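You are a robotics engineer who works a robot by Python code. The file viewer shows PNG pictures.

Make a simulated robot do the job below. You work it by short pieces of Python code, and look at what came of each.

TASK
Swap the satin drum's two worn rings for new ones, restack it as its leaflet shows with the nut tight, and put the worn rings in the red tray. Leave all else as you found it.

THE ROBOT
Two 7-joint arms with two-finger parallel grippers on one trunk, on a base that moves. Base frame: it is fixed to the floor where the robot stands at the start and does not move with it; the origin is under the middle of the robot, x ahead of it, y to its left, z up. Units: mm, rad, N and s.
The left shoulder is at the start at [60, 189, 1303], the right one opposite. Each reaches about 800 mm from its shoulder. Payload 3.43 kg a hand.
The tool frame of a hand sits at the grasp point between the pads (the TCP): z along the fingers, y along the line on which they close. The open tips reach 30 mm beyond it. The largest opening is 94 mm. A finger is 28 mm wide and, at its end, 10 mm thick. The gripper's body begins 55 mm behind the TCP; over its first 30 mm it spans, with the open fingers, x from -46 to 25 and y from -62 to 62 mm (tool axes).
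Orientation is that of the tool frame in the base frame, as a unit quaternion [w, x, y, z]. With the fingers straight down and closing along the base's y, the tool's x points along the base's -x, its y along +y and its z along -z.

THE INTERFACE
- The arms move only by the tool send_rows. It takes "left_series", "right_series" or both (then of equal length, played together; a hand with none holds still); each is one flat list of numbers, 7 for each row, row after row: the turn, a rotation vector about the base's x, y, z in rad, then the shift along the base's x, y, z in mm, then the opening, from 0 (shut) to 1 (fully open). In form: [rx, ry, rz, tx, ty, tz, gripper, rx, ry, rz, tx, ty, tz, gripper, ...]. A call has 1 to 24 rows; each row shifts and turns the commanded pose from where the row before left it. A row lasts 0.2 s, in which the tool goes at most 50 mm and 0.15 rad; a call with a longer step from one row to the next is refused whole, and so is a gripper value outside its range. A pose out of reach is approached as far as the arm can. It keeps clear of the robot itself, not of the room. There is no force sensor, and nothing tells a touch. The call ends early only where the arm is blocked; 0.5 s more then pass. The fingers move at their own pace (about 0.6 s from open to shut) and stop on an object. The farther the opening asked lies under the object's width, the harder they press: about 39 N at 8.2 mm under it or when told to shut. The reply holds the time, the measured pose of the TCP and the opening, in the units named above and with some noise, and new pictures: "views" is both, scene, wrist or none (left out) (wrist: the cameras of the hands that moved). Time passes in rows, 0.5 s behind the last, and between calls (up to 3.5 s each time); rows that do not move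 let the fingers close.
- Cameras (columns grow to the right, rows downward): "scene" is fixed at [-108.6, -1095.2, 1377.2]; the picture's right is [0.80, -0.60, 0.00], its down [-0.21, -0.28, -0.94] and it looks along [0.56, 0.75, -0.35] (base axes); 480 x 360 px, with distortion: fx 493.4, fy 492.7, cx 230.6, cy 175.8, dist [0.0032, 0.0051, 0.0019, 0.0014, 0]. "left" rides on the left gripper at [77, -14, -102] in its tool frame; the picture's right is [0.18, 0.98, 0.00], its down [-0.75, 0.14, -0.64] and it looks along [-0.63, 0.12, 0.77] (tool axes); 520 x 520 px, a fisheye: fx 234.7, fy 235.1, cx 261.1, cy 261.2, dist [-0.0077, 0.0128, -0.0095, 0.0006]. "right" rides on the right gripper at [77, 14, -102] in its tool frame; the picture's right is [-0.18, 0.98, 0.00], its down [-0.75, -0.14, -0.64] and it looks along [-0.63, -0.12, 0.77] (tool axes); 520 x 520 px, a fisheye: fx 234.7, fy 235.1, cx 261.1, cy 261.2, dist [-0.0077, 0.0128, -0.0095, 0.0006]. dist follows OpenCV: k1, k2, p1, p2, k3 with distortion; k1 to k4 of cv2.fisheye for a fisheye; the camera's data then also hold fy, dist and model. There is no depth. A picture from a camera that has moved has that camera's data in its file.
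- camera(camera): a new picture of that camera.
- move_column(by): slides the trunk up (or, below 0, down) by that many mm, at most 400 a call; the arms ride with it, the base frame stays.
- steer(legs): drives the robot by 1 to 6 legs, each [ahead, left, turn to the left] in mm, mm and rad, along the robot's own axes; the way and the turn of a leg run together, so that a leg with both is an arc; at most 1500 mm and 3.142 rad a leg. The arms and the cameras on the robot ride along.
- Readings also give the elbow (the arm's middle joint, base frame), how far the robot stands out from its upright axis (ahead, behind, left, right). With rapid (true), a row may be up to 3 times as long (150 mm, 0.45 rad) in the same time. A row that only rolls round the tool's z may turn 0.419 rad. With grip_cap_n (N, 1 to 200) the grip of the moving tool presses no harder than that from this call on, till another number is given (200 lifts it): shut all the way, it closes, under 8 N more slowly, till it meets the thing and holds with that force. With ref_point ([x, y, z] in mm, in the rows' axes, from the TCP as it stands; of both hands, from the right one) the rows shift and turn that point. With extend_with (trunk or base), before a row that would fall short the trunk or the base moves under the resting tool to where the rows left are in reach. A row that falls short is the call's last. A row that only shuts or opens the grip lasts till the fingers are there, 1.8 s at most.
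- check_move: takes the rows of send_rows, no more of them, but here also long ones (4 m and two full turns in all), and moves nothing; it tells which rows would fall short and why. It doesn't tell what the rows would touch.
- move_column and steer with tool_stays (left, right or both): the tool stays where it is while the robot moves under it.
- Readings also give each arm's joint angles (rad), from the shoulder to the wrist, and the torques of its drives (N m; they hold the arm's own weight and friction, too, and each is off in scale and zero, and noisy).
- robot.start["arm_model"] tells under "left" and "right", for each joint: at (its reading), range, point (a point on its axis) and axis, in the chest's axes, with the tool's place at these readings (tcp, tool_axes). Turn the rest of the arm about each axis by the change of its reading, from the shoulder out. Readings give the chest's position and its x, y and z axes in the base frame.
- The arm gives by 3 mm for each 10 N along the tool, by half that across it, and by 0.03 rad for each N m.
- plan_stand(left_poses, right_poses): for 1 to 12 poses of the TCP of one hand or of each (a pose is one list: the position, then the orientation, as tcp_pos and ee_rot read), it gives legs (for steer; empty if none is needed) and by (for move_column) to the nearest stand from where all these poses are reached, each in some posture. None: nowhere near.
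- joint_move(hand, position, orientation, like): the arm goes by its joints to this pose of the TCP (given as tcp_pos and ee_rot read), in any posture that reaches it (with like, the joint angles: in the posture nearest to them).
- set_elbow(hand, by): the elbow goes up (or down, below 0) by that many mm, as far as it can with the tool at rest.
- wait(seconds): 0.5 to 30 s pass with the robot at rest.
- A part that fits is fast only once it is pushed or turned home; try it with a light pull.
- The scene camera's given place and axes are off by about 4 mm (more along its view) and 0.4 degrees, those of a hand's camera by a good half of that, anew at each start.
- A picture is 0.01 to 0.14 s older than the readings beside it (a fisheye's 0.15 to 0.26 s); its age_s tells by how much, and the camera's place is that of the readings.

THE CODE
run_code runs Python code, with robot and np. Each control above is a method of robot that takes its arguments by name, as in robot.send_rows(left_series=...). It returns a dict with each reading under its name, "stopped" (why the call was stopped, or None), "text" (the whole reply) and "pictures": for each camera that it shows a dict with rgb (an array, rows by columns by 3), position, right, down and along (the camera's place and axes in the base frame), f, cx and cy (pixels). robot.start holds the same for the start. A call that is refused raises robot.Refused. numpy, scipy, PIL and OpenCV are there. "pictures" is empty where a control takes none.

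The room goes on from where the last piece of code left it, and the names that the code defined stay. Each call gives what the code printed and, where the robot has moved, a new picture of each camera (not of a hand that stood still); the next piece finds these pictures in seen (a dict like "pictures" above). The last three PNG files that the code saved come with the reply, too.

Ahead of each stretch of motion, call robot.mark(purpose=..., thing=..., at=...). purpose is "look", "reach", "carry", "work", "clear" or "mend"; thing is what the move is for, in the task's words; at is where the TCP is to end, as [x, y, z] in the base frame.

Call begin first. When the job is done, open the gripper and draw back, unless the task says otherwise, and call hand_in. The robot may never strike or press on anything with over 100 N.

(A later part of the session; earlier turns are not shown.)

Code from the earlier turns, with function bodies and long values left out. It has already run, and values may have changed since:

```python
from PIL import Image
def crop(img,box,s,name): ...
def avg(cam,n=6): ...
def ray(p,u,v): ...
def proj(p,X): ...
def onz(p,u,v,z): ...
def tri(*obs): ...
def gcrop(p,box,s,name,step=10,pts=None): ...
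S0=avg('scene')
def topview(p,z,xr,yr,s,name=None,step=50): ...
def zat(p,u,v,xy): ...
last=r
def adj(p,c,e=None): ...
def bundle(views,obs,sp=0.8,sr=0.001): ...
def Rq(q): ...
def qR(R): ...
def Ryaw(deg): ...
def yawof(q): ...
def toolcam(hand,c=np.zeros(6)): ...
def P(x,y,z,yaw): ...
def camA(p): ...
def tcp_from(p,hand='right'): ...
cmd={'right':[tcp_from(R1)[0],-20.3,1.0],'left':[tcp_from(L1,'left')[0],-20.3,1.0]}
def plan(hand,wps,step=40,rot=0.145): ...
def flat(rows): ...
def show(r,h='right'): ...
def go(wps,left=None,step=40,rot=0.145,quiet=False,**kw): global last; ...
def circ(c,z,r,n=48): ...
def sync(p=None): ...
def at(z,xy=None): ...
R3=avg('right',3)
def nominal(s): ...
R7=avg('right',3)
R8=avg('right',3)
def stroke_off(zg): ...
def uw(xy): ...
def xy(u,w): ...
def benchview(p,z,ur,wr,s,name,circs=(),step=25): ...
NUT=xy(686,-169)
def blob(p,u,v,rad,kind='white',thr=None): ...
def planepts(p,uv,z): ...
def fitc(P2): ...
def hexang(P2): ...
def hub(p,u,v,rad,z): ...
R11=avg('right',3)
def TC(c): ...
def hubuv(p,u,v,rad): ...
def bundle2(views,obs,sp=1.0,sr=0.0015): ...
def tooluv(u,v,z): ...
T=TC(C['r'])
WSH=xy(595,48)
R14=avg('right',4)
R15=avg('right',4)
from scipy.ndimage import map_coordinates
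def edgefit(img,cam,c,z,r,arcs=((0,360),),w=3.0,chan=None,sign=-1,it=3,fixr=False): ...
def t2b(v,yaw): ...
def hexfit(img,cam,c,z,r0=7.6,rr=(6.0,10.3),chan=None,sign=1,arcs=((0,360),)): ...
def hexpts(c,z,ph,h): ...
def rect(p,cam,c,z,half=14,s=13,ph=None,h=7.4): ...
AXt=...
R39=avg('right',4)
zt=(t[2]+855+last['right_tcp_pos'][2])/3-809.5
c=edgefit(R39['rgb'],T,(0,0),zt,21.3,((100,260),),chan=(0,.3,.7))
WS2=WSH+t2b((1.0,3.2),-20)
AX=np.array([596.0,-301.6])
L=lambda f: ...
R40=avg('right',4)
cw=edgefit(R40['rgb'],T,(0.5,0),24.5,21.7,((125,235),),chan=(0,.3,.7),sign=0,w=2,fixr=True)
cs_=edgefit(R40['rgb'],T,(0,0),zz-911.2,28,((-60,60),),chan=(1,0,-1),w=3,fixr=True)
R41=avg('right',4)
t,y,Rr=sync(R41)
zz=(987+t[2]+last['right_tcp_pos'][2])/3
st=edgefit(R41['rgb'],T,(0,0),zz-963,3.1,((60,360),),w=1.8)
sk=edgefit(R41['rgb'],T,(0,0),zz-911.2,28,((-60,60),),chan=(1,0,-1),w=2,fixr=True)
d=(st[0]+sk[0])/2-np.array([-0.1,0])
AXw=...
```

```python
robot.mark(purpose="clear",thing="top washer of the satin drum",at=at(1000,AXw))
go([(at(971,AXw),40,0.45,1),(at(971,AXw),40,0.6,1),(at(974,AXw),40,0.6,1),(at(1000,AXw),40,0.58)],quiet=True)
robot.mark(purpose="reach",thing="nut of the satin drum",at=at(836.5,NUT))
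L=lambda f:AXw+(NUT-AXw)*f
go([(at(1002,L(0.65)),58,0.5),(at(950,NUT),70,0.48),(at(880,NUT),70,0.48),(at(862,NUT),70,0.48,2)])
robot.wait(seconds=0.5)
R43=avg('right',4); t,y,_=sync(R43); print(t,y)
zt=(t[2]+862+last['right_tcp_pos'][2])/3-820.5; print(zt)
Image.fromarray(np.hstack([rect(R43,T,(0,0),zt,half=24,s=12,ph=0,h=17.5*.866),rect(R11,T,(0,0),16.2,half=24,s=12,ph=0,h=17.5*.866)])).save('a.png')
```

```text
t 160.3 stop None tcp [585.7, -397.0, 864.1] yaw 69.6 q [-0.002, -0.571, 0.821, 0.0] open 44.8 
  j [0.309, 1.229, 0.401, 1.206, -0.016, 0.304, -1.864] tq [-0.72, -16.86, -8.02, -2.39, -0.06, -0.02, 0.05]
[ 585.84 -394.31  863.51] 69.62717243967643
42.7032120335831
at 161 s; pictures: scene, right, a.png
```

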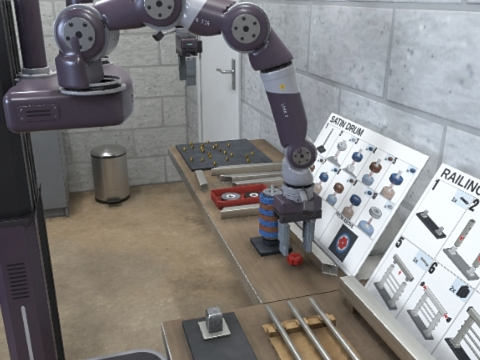

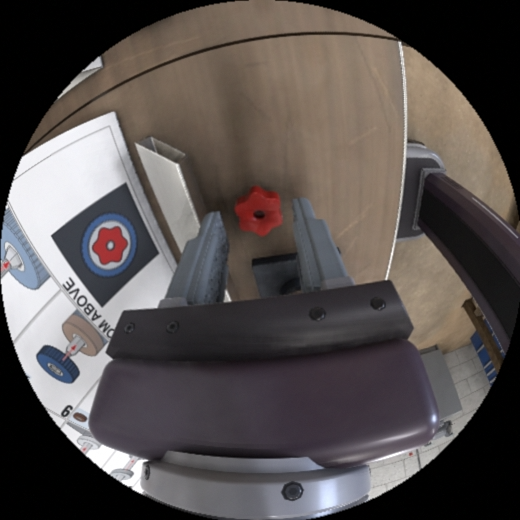

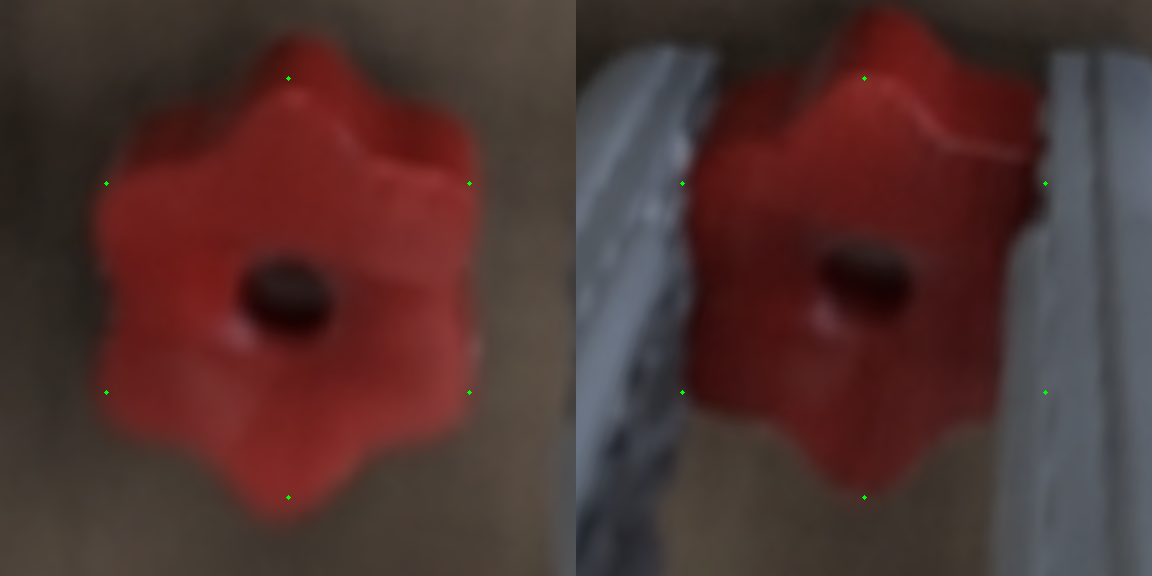

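```python
N2=NUT+t2b((-1.3,0.0),70)
go([(at(845,N2),70,0.46,1),(at(836,N2),70,0.45,2),(at(836,N2),70,0.0,1)])
print(sync()[:2])
robot.mark(purpose="carry",thing="nut of the satin drum",at=at(988))
AX=np.array([596.4,-301.6])
L=lambda f:N2+(AX-N2)*f
go([(at(850,N2),70,0.0,1),(at(935,N2),70,0.0),(at(1005,L(0.3)),97,0.0),(at(1010,L(0.9)),127,0.0),(at(1004),131.6,0.0,2)])
robot.wait(seconds=0.5)
R44=avg('right',4); t,y,Rr=sync(R44); print(t,y,Rr.apply([0,0,1])*1000,last['right_tcp_pos'])
zz=(1004+t[2]+last['right_tcp_pos'][2])/3
cs_=edgefit(R44['rgb'],T,(0,0),zz-911.2,28,((-60,60),),chan=(1,0,-1),w=3,fixr=True); print(zz,cs_)
print('vertical in tool',Rr.inv().apply([0,0,-1])*1000)
Image.fromarray(np.hstack([rect(R44,T,(0,0),17,half=24,s=12,ph=0,h=17.5*.866),rect(R7,T,(0,0),17,half=24,s=12,ph=0,h=17.5*.866)])).save('a.png')
gcrop(R44,(195,130,325,280),7,'b.png',pts=proj(T,np.vstack([circ(cs_[0],zz-911.2,28),circ(cs_[0],zz-947,21.7)])))
```

```text
t 162.6 stop None tcp [586.0, -394.8, 837.2] yaw 69.7 q [-0.003, -0.572, 0.821, 0.001] open 29.4 
  j [0.305, 1.319, 0.389, 1.134, -0.017, 0.3, -1.859] tq [-0.79, -16.72, -8.08, -2.57, -0.03, 0.04, 0.01]
(array([ 584.22, -392.66,  837.08]), np.float64(69.66483855740495))
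t 166.0 stop None tcp [596.7, -303.6, 1004.3] yaw -229.0 q [0.001, 0.91, -0.415, 0.001] open 29.4 
  j [0.096, 0.698, 0.489, 1.644, -0.01, 0.305, -2.728] tq [-0.62, -14.07, -8.77, -2.9, -0.03, 0.06, 0.01]
[ 594.44 -303.03 1004.3 ] -228.91467044382048 [   -0.06    -3.   -1000.  ] [596.7, -303.6, 1004.3]
1004.2006414614247 (array([ 0.32, -2.  ]), 28.0, 0.08)
vertical in tool [  -2.22   -2.02 1000.  ]
at 167 s; pictures: scene, right, a.png, b.png
```

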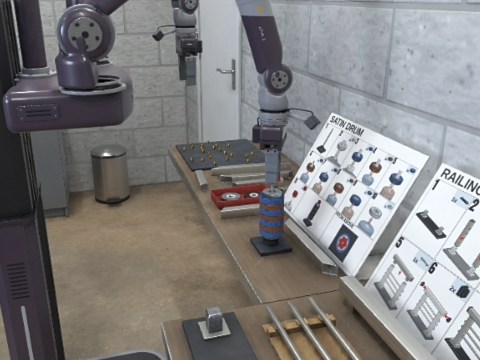

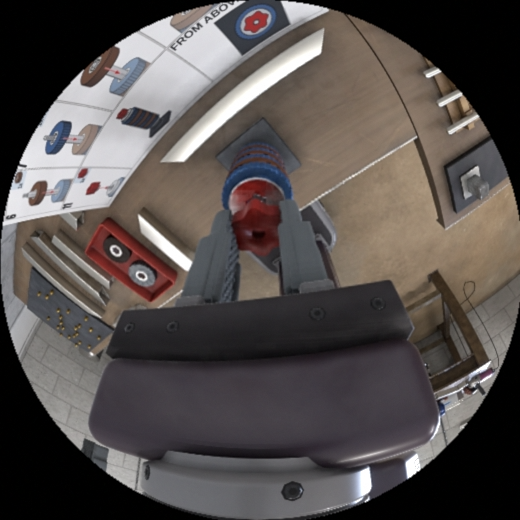

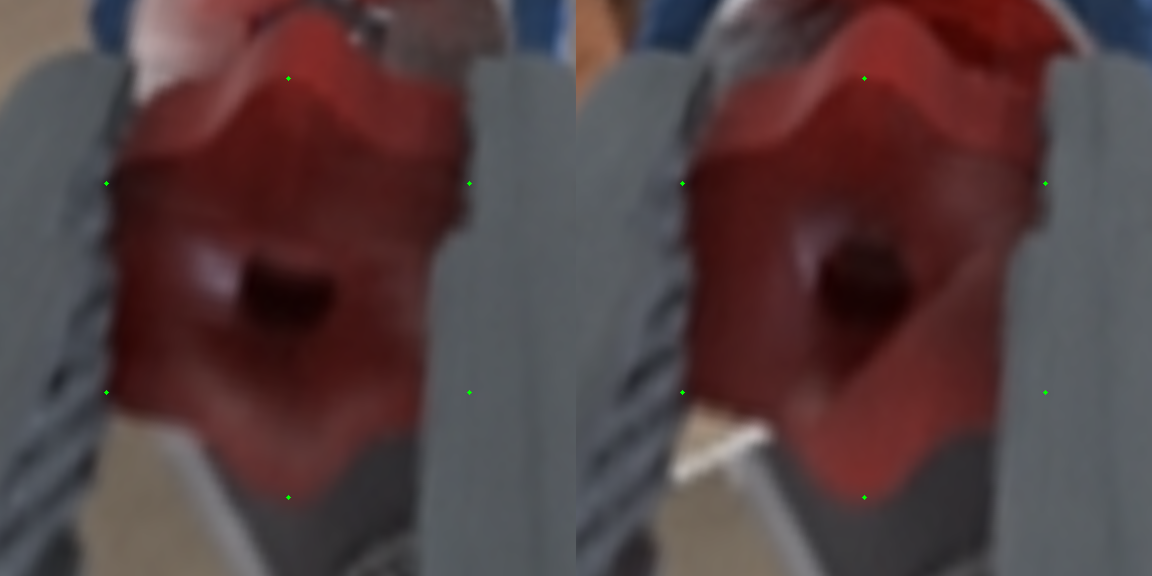

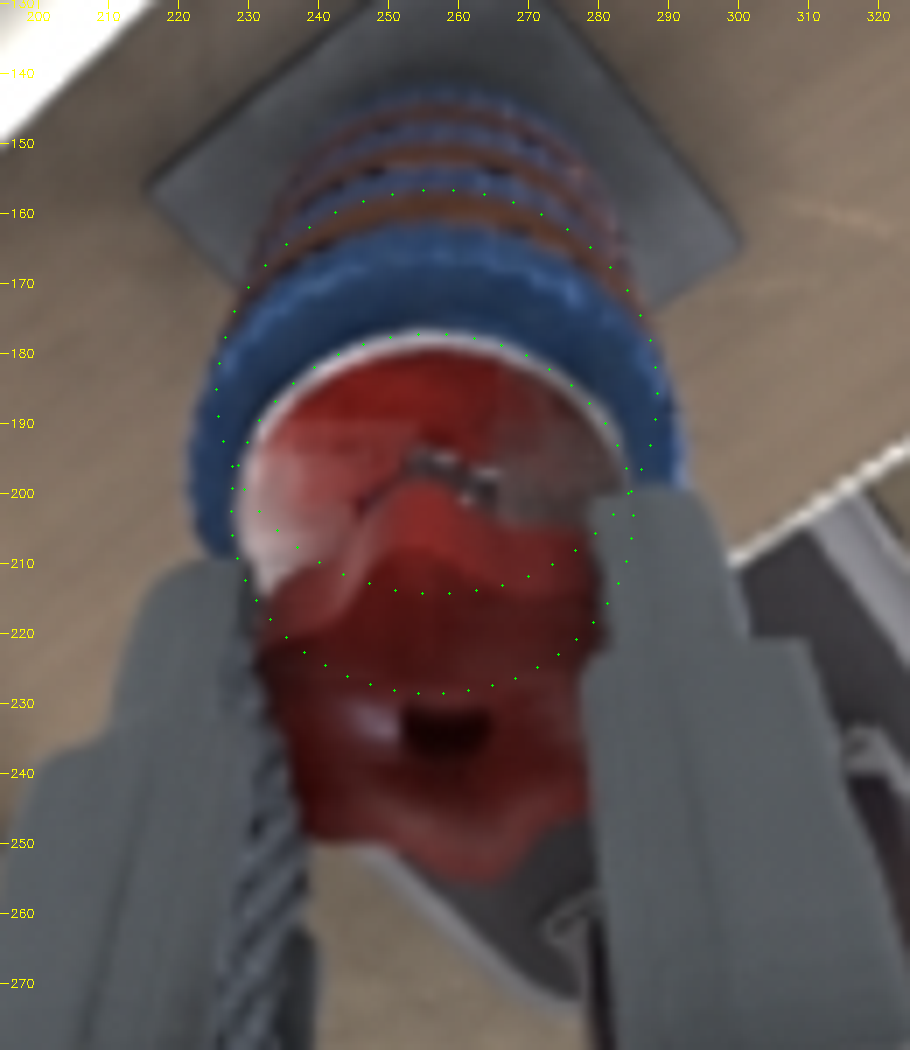

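```python
AXn=AX+t2b((0.4,-1.9),131.6); print(AXn)
go([(at(1000.5,AXn),131.6,0.0,2)])
robot.wait(seconds=0.5)
R45=avg('right',4); t,y,Rr=sync(R45); print(t,y,Rr.inv().apply([0,0,-1])*1000,last['right_tcp_pos'])
zz=(1000.5+t[2]+last['right_tcp_pos'][2])/3
for zc in (911.2,883.4): print(zz,zc,edgefit(R45['rgb'],T,(0,0),zz-zc,28,((-60,60),),chan=(1,0,-1),w=2,fixr=True))
print(edgefit(R45['rgb'],T,(0,0),zz-947,21.7,((-75,75),),chan=(1,0,0),w=2.5,fixr=True))
for p,z in ((R7,983.2),(R8,984.6)): print('ref',edgefit(p['rgb'],T,(0,0),z-883.4,28,((-60,60),),chan=(1,0,-1),w=2,fixr=True),edgefit(p['rgb'],T,(0,0),z-947,21.7,((-55,55),),chan=(1,0,0),w=2.5,fixr=True),sync(p)[2].inv().apply([0,0,-1])*1000)
```

```text
[ 598.09 -300.64]
t 167.2 stop None tcp [598.0, -301.2, 1000.2] yaw -229.0 q [0.001, 0.91, -0.415, 0.001] open 29.4 
  j [0.093, 0.71, 0.489, 1.635, -0.01, 0.304, -2.723] tq [-0.47, -14.82, -8.55, -2.64, 0.01, -0.06, -0.03]
[ 597.91 -301.05 1000.52] -229.07294056452568 [  -2.24   -0.9  1000.  ] [598.0, -301.2, 1000.2]
1000.4051813768377 911.2 (array([ 0.42, -0.23]), 28.0, 0.12)
1000.4051813768377 883.4 (array([ 0.39, -0.46]), 28.0, 0.09)
(array([0.69, 0.36]), 21.7, 0.06)
ref (array([1.14, 0.  ]), 28.0, 0.11) (array([1.53, 0.21]), 21.7, 0.06) [  -2.14    1.84 1000.  ]
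ref (array([ 0.94, -0.25]), 28.0, 0.12) (array([1.13, 0.08]), 21.7, 0.05) [   0.98   -1.44 1000.  ]
at 168 s; pictures: scene, right
```

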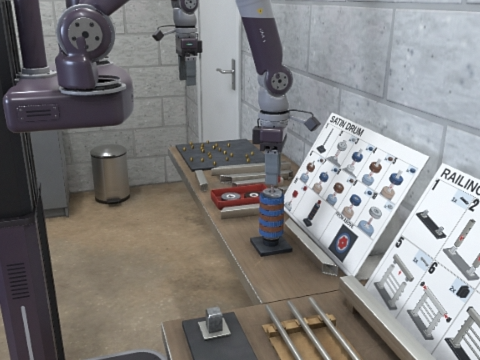

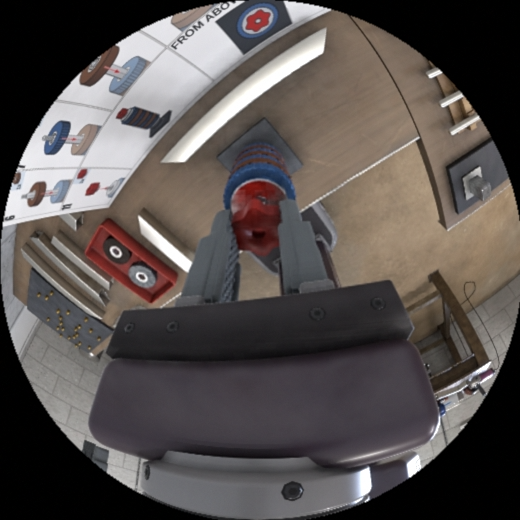

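```python
AXn=AXn+t2b((-0.25,0),131.6)
robot.mark(purpose="work",thing="nut of the satin drum",at=at(983,AXn))
go([(at(994,AXn),131.6,0.0,3)])
z=sync()[0][2]; print(z)
if z<995.8:
    go([(at(985.5,AXn),131.6,0.0,4)])
    print(sync()[:2])
R46=avg('right',4); S46=avg('scene',4)
gcrop(R46,(190,130,330,290),6,'b.png'); gcrop(S46,(235,150,315,260),8,'c.png')
```

```text
t 168.6 stop None tcp [595.9, -303.0, 993.4] yaw -229.0 q [0.001, 0.91, -0.415, 0.001] open 29.4 
  j [0.093, 0.726, 0.497, 1.627, -0.009, 0.286, -2.726] tq [-0.1, -13.9, -8.46, -2.58, -0.05, 0.23, -0.01]
993.9020046339065
t 169.5 stop None tcp [597.3, -300.5, 986.7] yaw -229.0 q [0.001, 0.91, -0.415, 0.0] open 29.4 
  j [0.093, 0.75, 0.496, 1.607, -0.007, 0.286, -2.726] tq [-1.04, -11.71, -7.47, -3.03, -0.03, -0.55, 0.03]
(array([ 595.95, -301.61,  988.34]), np.float64(-228.9705817428165))
at 170 s; pictures: scene, right, b.png, c.png
```

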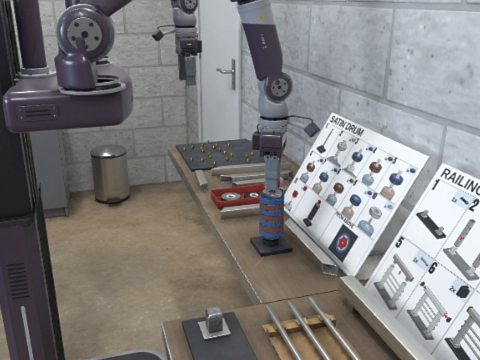

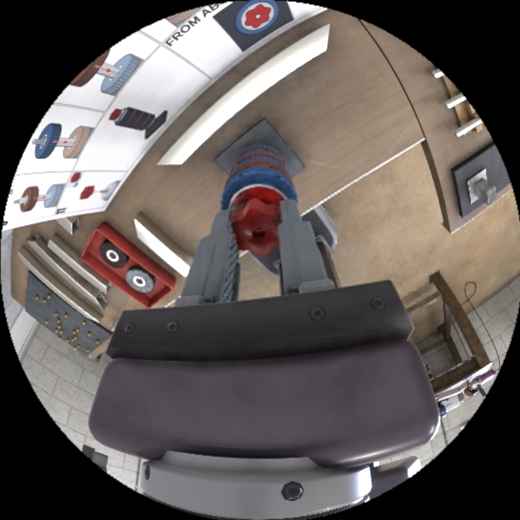

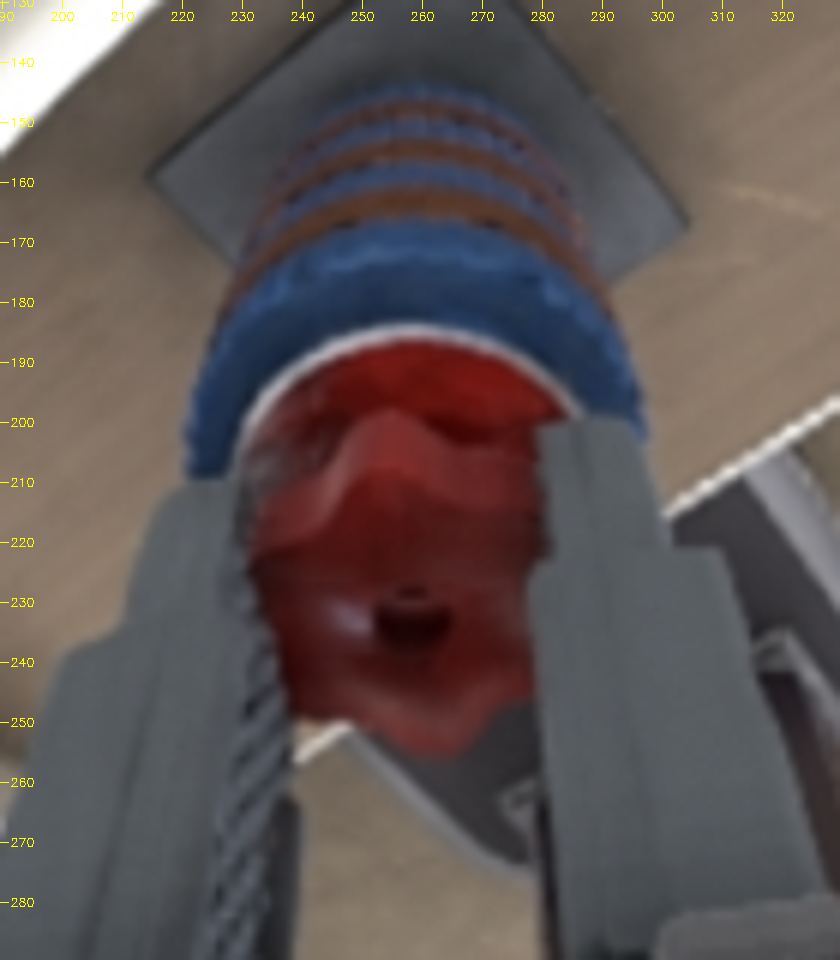

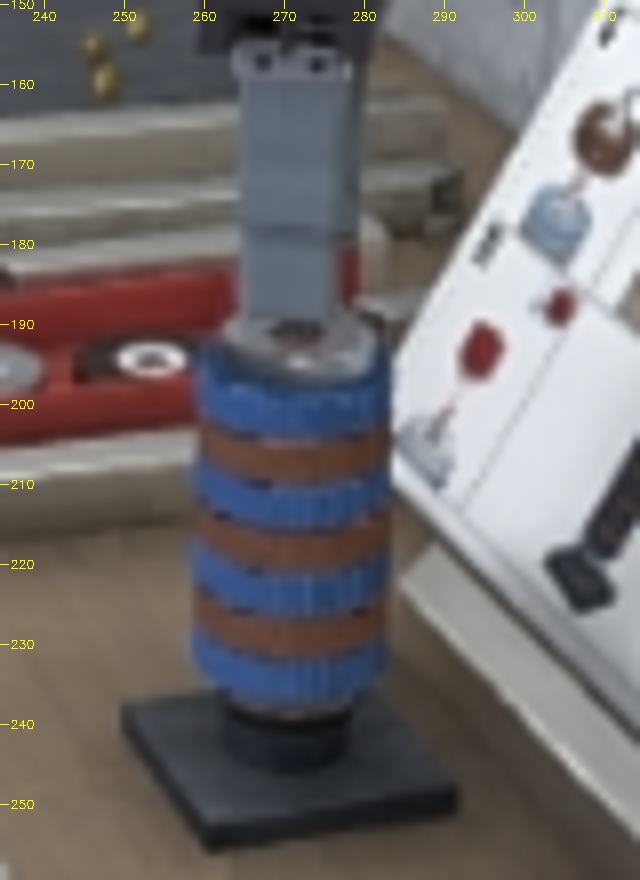

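```python
go([(at(985,AXn),125,0.0,1),(at(985,AXn),-168.4,0.0)],rot=0.36)
print(sync()[:2])
go([(at(989,AXn),-168.4,0.0,2)])
r=robot.wait(seconds=0.5); show(r); print(sync()[:2])
R47=avg('right',4); gcrop(R47,(190,130,330,290),6,'b.png')
```

```text
t 173.4 stop None tcp [598.0, -300.8, 985.5] yaw -168.9 q [0.0, 0.995, 0.097, 0.0] open 29.4 
  j [0.094, 0.733, 0.532, 1.581, 0.003, 0.293, 2.496] tq [-1.26, -12.42, -7.33, -2.52, 0.15, -0.42, 0.09]
(array([ 597.37, -301.67,  986.25]), np.float64(-168.7934805002996))
t 173.9 stop None tcp [598.0, -300.8, 985.5] yaw -168.9 q [-0.001, 0.995, 0.097, -0.001] open 29.4 
  j [0.094, 0.73, 0.534, 1.585, 0.003, 0.293, 2.496] tq [-0.69, -16.93, -10.05, -3.61, 0.08, -0.42, -0.01]
t 174.4 stop None tcp [598.0, -300.8, 985.5] yaw -169.0 q [0.0, 0.995, 0.096, 0.0] open 29.4 
  j [0.094, 0.73, 0.534, 1.585, 0.003, 0.291, 2.496] tq [-0.95, -16.96, -10.58, -4.13, -0.03, -0.36, 0.07]
(array([ 597.35, -301.71,  986.26]), np.float64(-168.85872160767946))
at 174 s; pictures: scene, right, b.png
```

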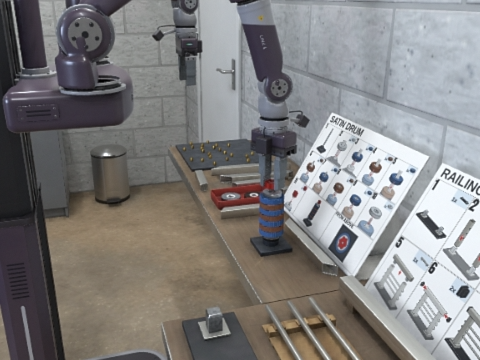

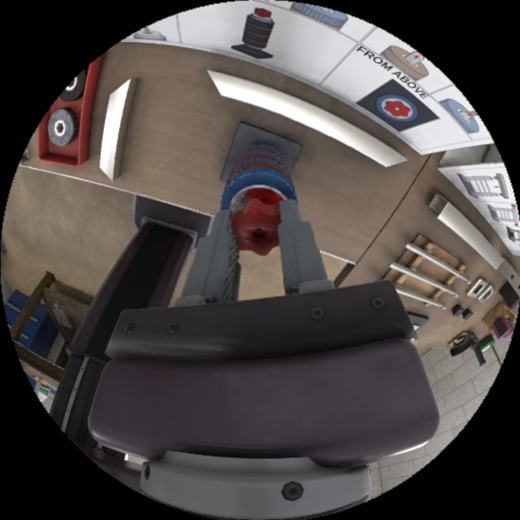

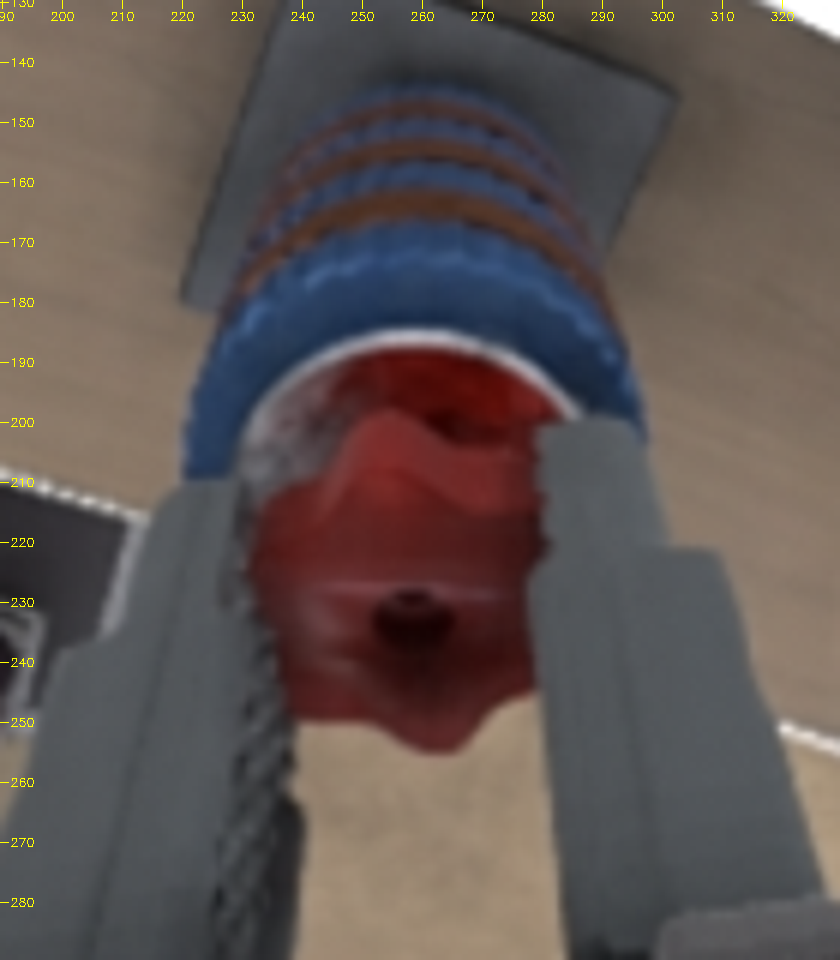

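```python
def regrip(zg):
    y=cmd['right'][1]
    go([(at(zg,AXn),y,0.5,1),(at(zg,AXn),131.6,0.5),(at(zg,AXn),131.6,0.0,1)],rot=0.41,quiet=True)
    print('regrip',sync()[:2],last['right_opening'])
for zg in (986.0,985.0):
    regrip(zg)
    go([(at(zg-1.5,AXn),125,0.0,1),(at(zg-1.5,AXn),-168.4,0.0)],rot=0.38)
    print(sync()[:2])
    if last['stopped'] or abs(last['right_joint torques'][6])>0.3: break
```

```text
regrip (array([ 598.73, -300.31,  985.99]), np.float64(-228.7841680758104)) 29.4
t 182.0 stop None tcp [598.1, -300.6, 985.9] yaw -169.0 q [0.004, 0.995, 0.096, 0.001] open 29.4 
  j [0.089, 0.728, 0.552, 1.574, -0.016, 0.283, 2.522] tq [-1.57, -13.12, -7.0, -1.52, 0.18, 0.41, 0.05]
(array([ 598.16, -301.34,  985.2 ]), np.float64(-168.99937956904876))
regrip (array([ 596.47, -300.15,  985.8 ]), np.float64(-228.9592029799917)) 29.4
t 189.4 stop None tcp [595.5, -300.6, 984.2] yaw -168.9 q [0.001, 0.995, 0.097, -0.001] open 29.4 
  j [0.093, 0.716, 0.588, 1.541, -0.009, 0.297, 2.508] tq [-0.89, -13.56, -8.84, -3.47, 0.05, -0.29, 0.02]
(array([ 597.06, -302.54,  983.91]), np.float64(-168.90519313310895))
at 189 s; pictures: scene
```

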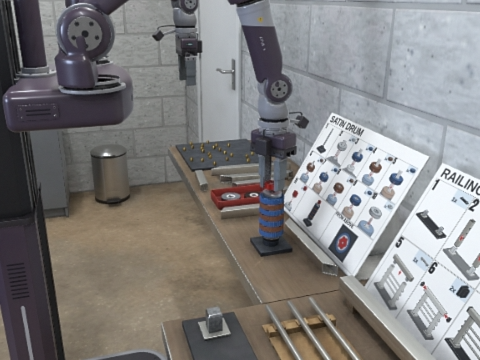

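```python
regrip(984.0)
def tq7(): return last['right_joint torques'][6]
def lag(): return (yawof(last['right_ee_rot'])-cmd['right'][1]+180)%360-180
go([(at(982.5,AXn),125,0.0,1),(at(982.5,AXn),-88.4,0.0)],rot=0.38,quiet=True); print(cmd['right'][1],tq7(),lag(),last['right_opening'],sync()[0][2])
while abs(tq7())<0.25 and lag()<1.0 and cmd['right'][1]>-168 and not last['stopped']:
    go([(at(982.5,AXn),cmd['right'][1]-20,0.0,2)],rot=0.38,quiet=True); print(cmd['right'][1],tq7(),lag(),last['right_opening'],sync()[0][2])
R48=avg('right',4); gcrop(R48,(190,130,330,290),6,'b.png')
```

```text
regrip (array([ 597.83, -300.64,  983.74]), np.float64(-228.9110547636236)) 29.4
-88.4 0.05 -0.7093682778619552 29.4 982.5756209107725
-108.4 0.01 -0.40477395287157947 29.4 982.6581513423839
-128.4 0.08 -0.520606400472218 29.4 982.8605445020912
-148.4 0.03 -0.4966484024942872 29.4 982.4347674219442
-168.4 0.03 -0.4638393843863753 29.4 983.1631647279173
at 199 s; pictures: scene, b.png
```

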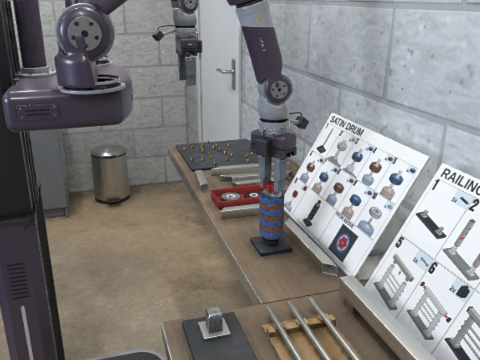

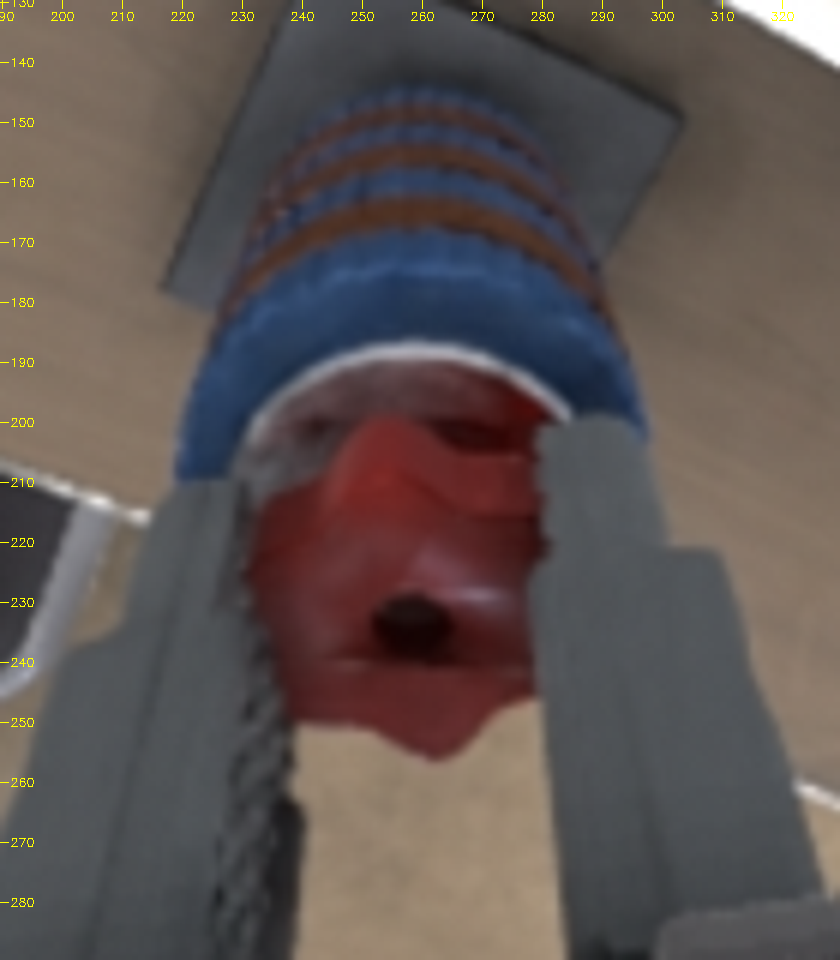

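```python
regrip(983.0)
go([(at(982,AXn),116.6,0.0,2)],quiet=True); print(cmd['right'][1],tq7(),lag(),last['right_opening'],sync()[0][2])
while abs(tq7())<0.22 and lag()<0.5 and cmd['right'][1]>-160 and not last['stopped']:
    go([(at(982,AXn),cmd['right'][1]-15,0.0,1)],rot=0.38,quiet=True); print(cmd['right'][1],tq7(),lag(),last['right_opening'],sync()[0][2])
r=robot.wait(seconds=0.5); show(r)
R49=avg('right',4); gcrop(R49,(190,130,330,290),6,'b.png')
```

```text
regrip (array([ 596.48, -299.75,  983.21]), np.float64(-228.9490444746724)) 29.4
116.6 0.01 -0.45316997896998146 29.4 982.2006194856152
101.6 0.06 -0.31589140864912224 29.4 982.8122988236146
86.6 0.0 -0.5722449488406767 29.4 984.2750891984457
71.6 0.03 -0.15164038178568262 29.4 982.1291999048824
56.599999999999994 -0.02 -0.3943375024193472 29.4 982.8781194165994
41.599999999999994 0.07 -0.3804631056409278 29.4 982.5953233266441
26.599999999999994 0.02 -0.47342824032676845 29.4 982.53977706091
11.599999999999994 0.04 -0.3498686364745822 29.4 982.4243086098699
-3.4000000000000057 0.05 -0.15120459863862834 29.4 981.4901469628004
-18.400000000000006 0.09 -0.1289393285366316 29.4 981.9438003788991
-33.400000000000006 -0.01 -0.2070634075121518 29.4 982.9787696740732
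-48.400000000000006 0.07 -0.26972630443864887 29.4 982.5367365997058
-63.400000000000006 0.02 -0.3556858053450469 29.4 981.1908416729657
-78.4 0.06 -0.24340480841354406 29.4 983.4774854066011
-93.4 0.02 -0.16482652697942513 29.4 982.1279691585916
-108.4 0.05 -0.2450321524680703 29.4 981.8258032472845
-123.4 0.05 -0.2933705188933686 29.4 981.5086623724379
-138.4 1.03 1.4710146676168563 30.2 981.9396709887376
t 214.6 stop None tcp [597.4, -301.5, 982.4] yaw -136.9 q [0.002, 0.93, 0.367, -0.001] open 30.4 
  j [0.089, 0.702, 0.621, 1.517, -0.014, 0.298, 1.958] tq [-0.47, -13.82, -8.35, -2.53, 1.11, 0.38, 1.0]
at 215 s; pictures: scene, right, b.png
```

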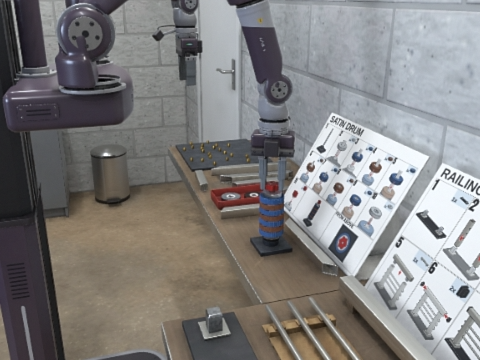

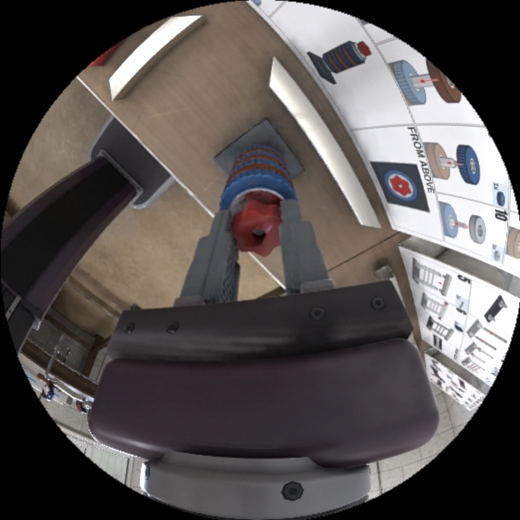

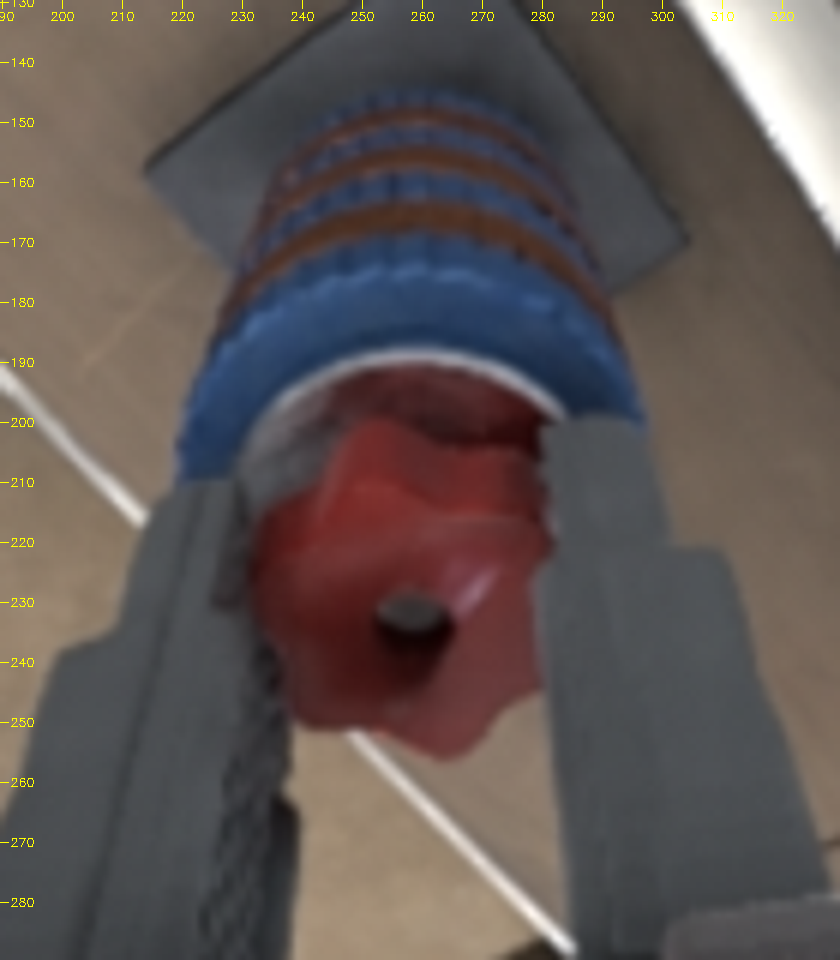

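```python
def nutang(p):
    t,y,Rr=sync(p); g=p['rgb'].astype(float); red=g[...,0]-g[...,1]
    a=np.radians(np.arange(135,226,1.5)); rr=np.arange(10,20,.1); zt=t[2]-965.8
    Pp=np.stack([np.outer(np.cos(a),rr),np.outer(np.sin(a),rr),np.full((len(a),len(rr)),16.3)],-1)
    uv=proj(T,Pp.reshape(-1,3)); gg=g[...,1]; pr=map_coordinates(gg,[uv[:,1],uv[:,0]],order=3).reshape(len(a),-1)
    gr=np.clip(np.gradient(pr,axis=1),0,None)**3; e=(gr*rr).sum(1)/gr.sum(1)
    k=(np.abs(np.degrees(a)-180)<32); A=np.c_[np.ones(k.sum()),np.cos(6*a[k]),np.sin(6*a[k])]; s=np.linalg.lstsq(A,e[k],rcond=None)[0]
    ph=np.degrees(np.arctan2(s[2],s[1]))/6; return round(y,2),round(ph,2),round(y-ph,2)
print('start',nutang(R3),'free',nutang(R47),'seated',nutang(R49))
go([(at(982,AXn),cmd['right'][1]-4,0.0,2)],quiet=True)
r=robot.wait(seconds=0.5); show(r)
R50=avg('right',4); print(nutang(R50)); gcrop(R50,(190,130,330,290),6,'b.png')
```

```text
start (np.float64(-168.18), np.float64(1.29), np.float64(-169.47)) free (np.float64(-168.86), np.float64(-0.3), np.float64(-168.56)) seated (np.float64(-136.9), np.float64(0.96), np.float64(-137.87))
t 215.8 stop None tcp [597.9, -301.2, 982.4] yaw -141.1 q [0.0, 0.943, 0.333, 0.0] open 31.2 
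  j [0.091, 0.703, 0.62, 1.515, 0.002, 0.302, 2.016] tq [-0.16, -13.65, -7.57, -2.04, 0.88, 0.03, 0.92]
(np.float64(-141.19), np.float64(-7.15), np.float64(-134.03))
at 216 s; pictures: scene, right, b.png
```

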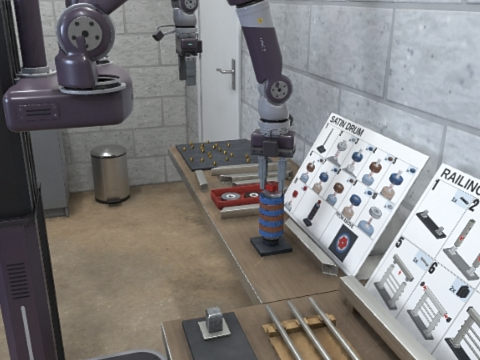

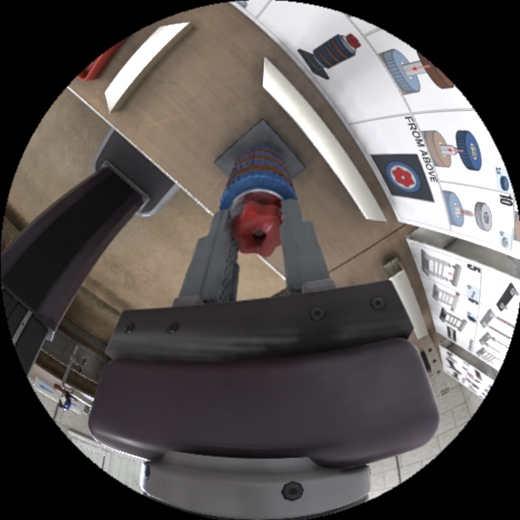

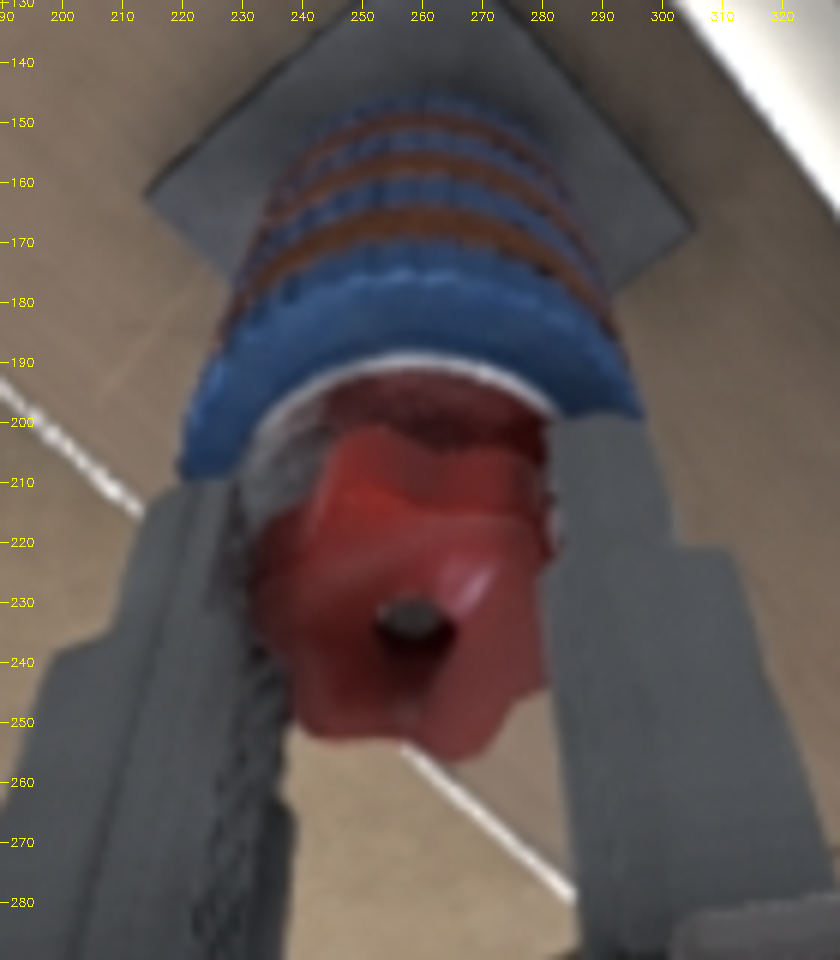

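```python
y=cmd['right'][1]; END=xy(590,-150)
robot.mark(purpose="clear",thing="nut of the satin drum",at=at(1090,END))
go([(at(982.5,AXn),y,0.6,1),(at(982.5,AXn),y,0.65,1),(at(1015,AXn),y,0.8),(at(1060,AXn+(END-AXn)*0.4),y+10,1.0),(at(1090,END),y+24,1.0)])
robot.wait(seconds=0.5)
SF=avg('scene',6); RF=avg('right',4)
a=np.array(Image.fromarray(S0['rgb']).crop((245,172,300,260)).resize((550,880),Image.BICUBIC)); b=np.array(Image.fromarray(SF['rgb']).crop((245,172,300,260)).resize((550,880),Image.BICUBIC))
Image.fromarray(np.hstack([a,b])).save('a.png')
df=np.abs(SF['rgb'].astype(int)-S0['rgb'].astype(int)).max(2).clip(0,80)*3
gcrop(df.astype(np.uint8)[...,None].repeat(3,2),(150,100,480,360),3,'b.png',step=0)
gcrop(RF,(40,40,400,300),3,'c.png',step=0)
```

```text
t 218.2 stop None tcp [499.7, -341.9, 1088.7] yaw -118.7 q [-0.001, 0.86, 0.51, 0.002] open 94.3 
  j [0.346, 0.276, 0.623, 1.873, 0.007, 0.37, 1.363] tq [-0.62, -11.53, -8.05, -2.77, -0.11, 0.0, 0.04]
at 219 s; pictures: scene, right, a.png, b.png, c.png
```

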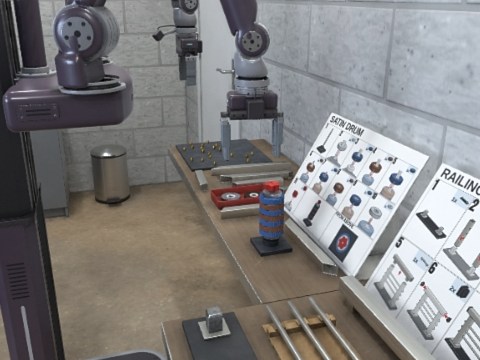

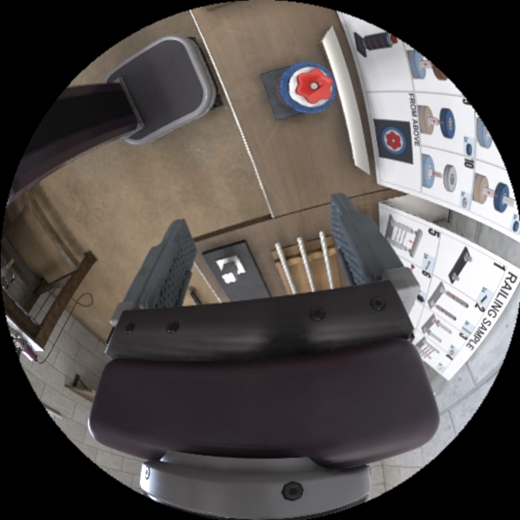

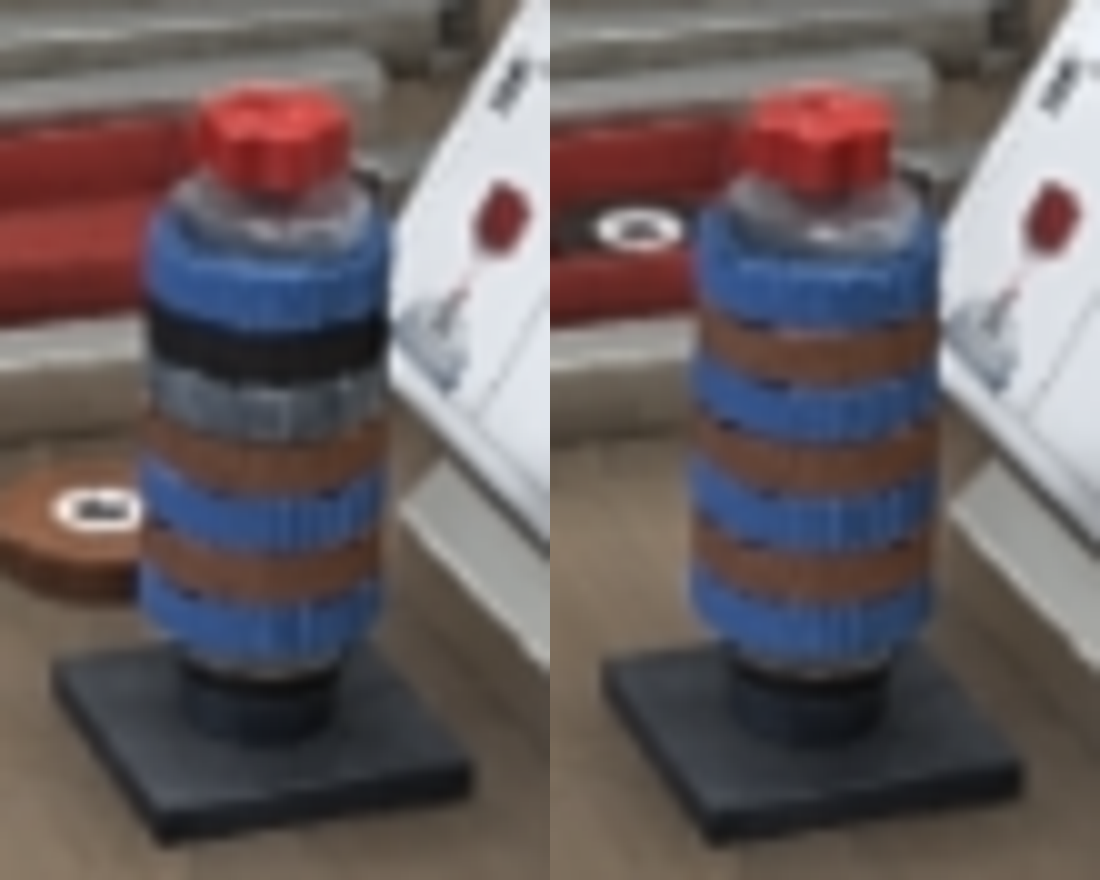

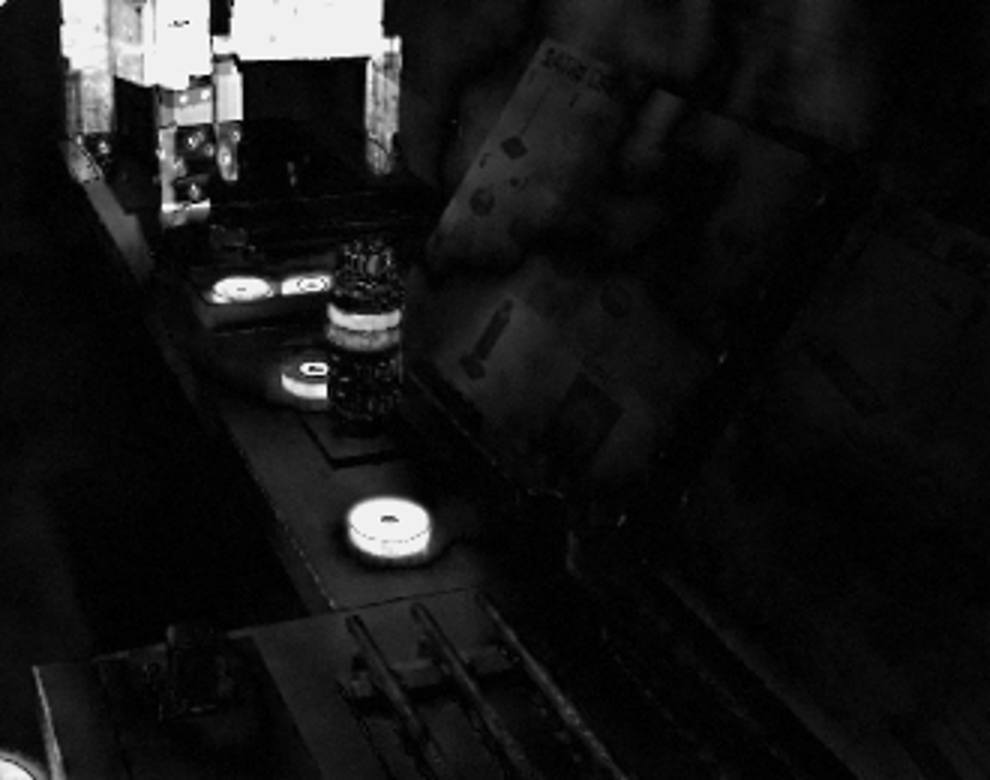

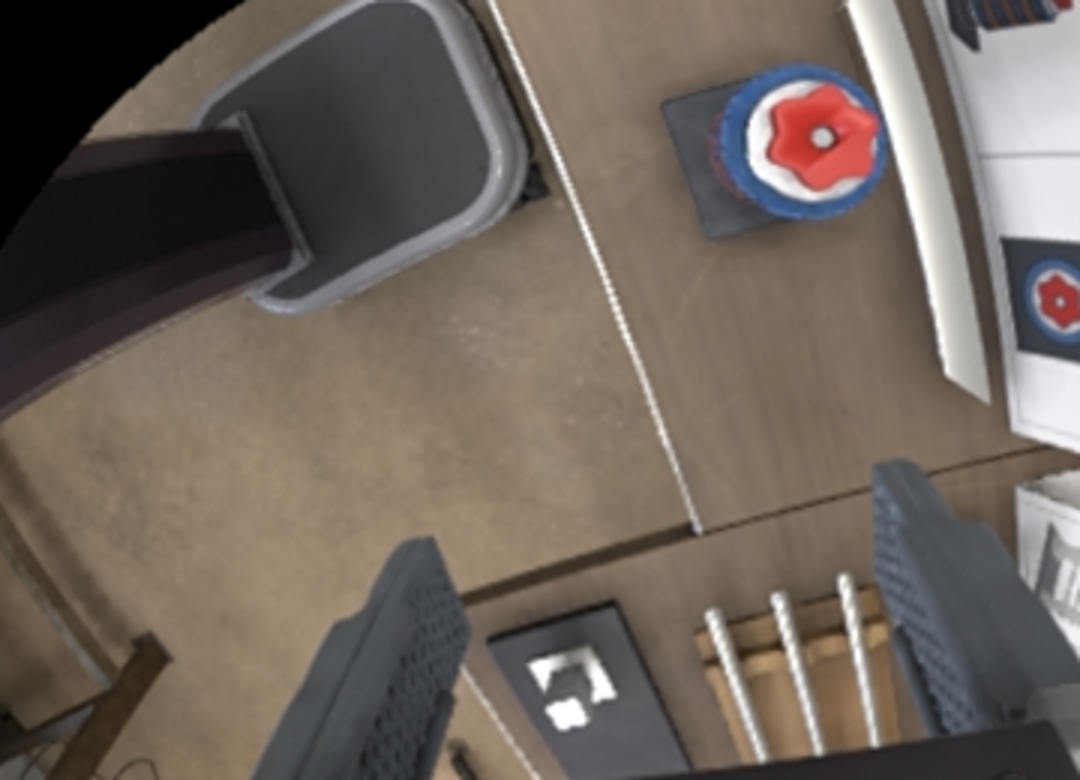

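Request:
hand_in()

```text
Handed in.
```

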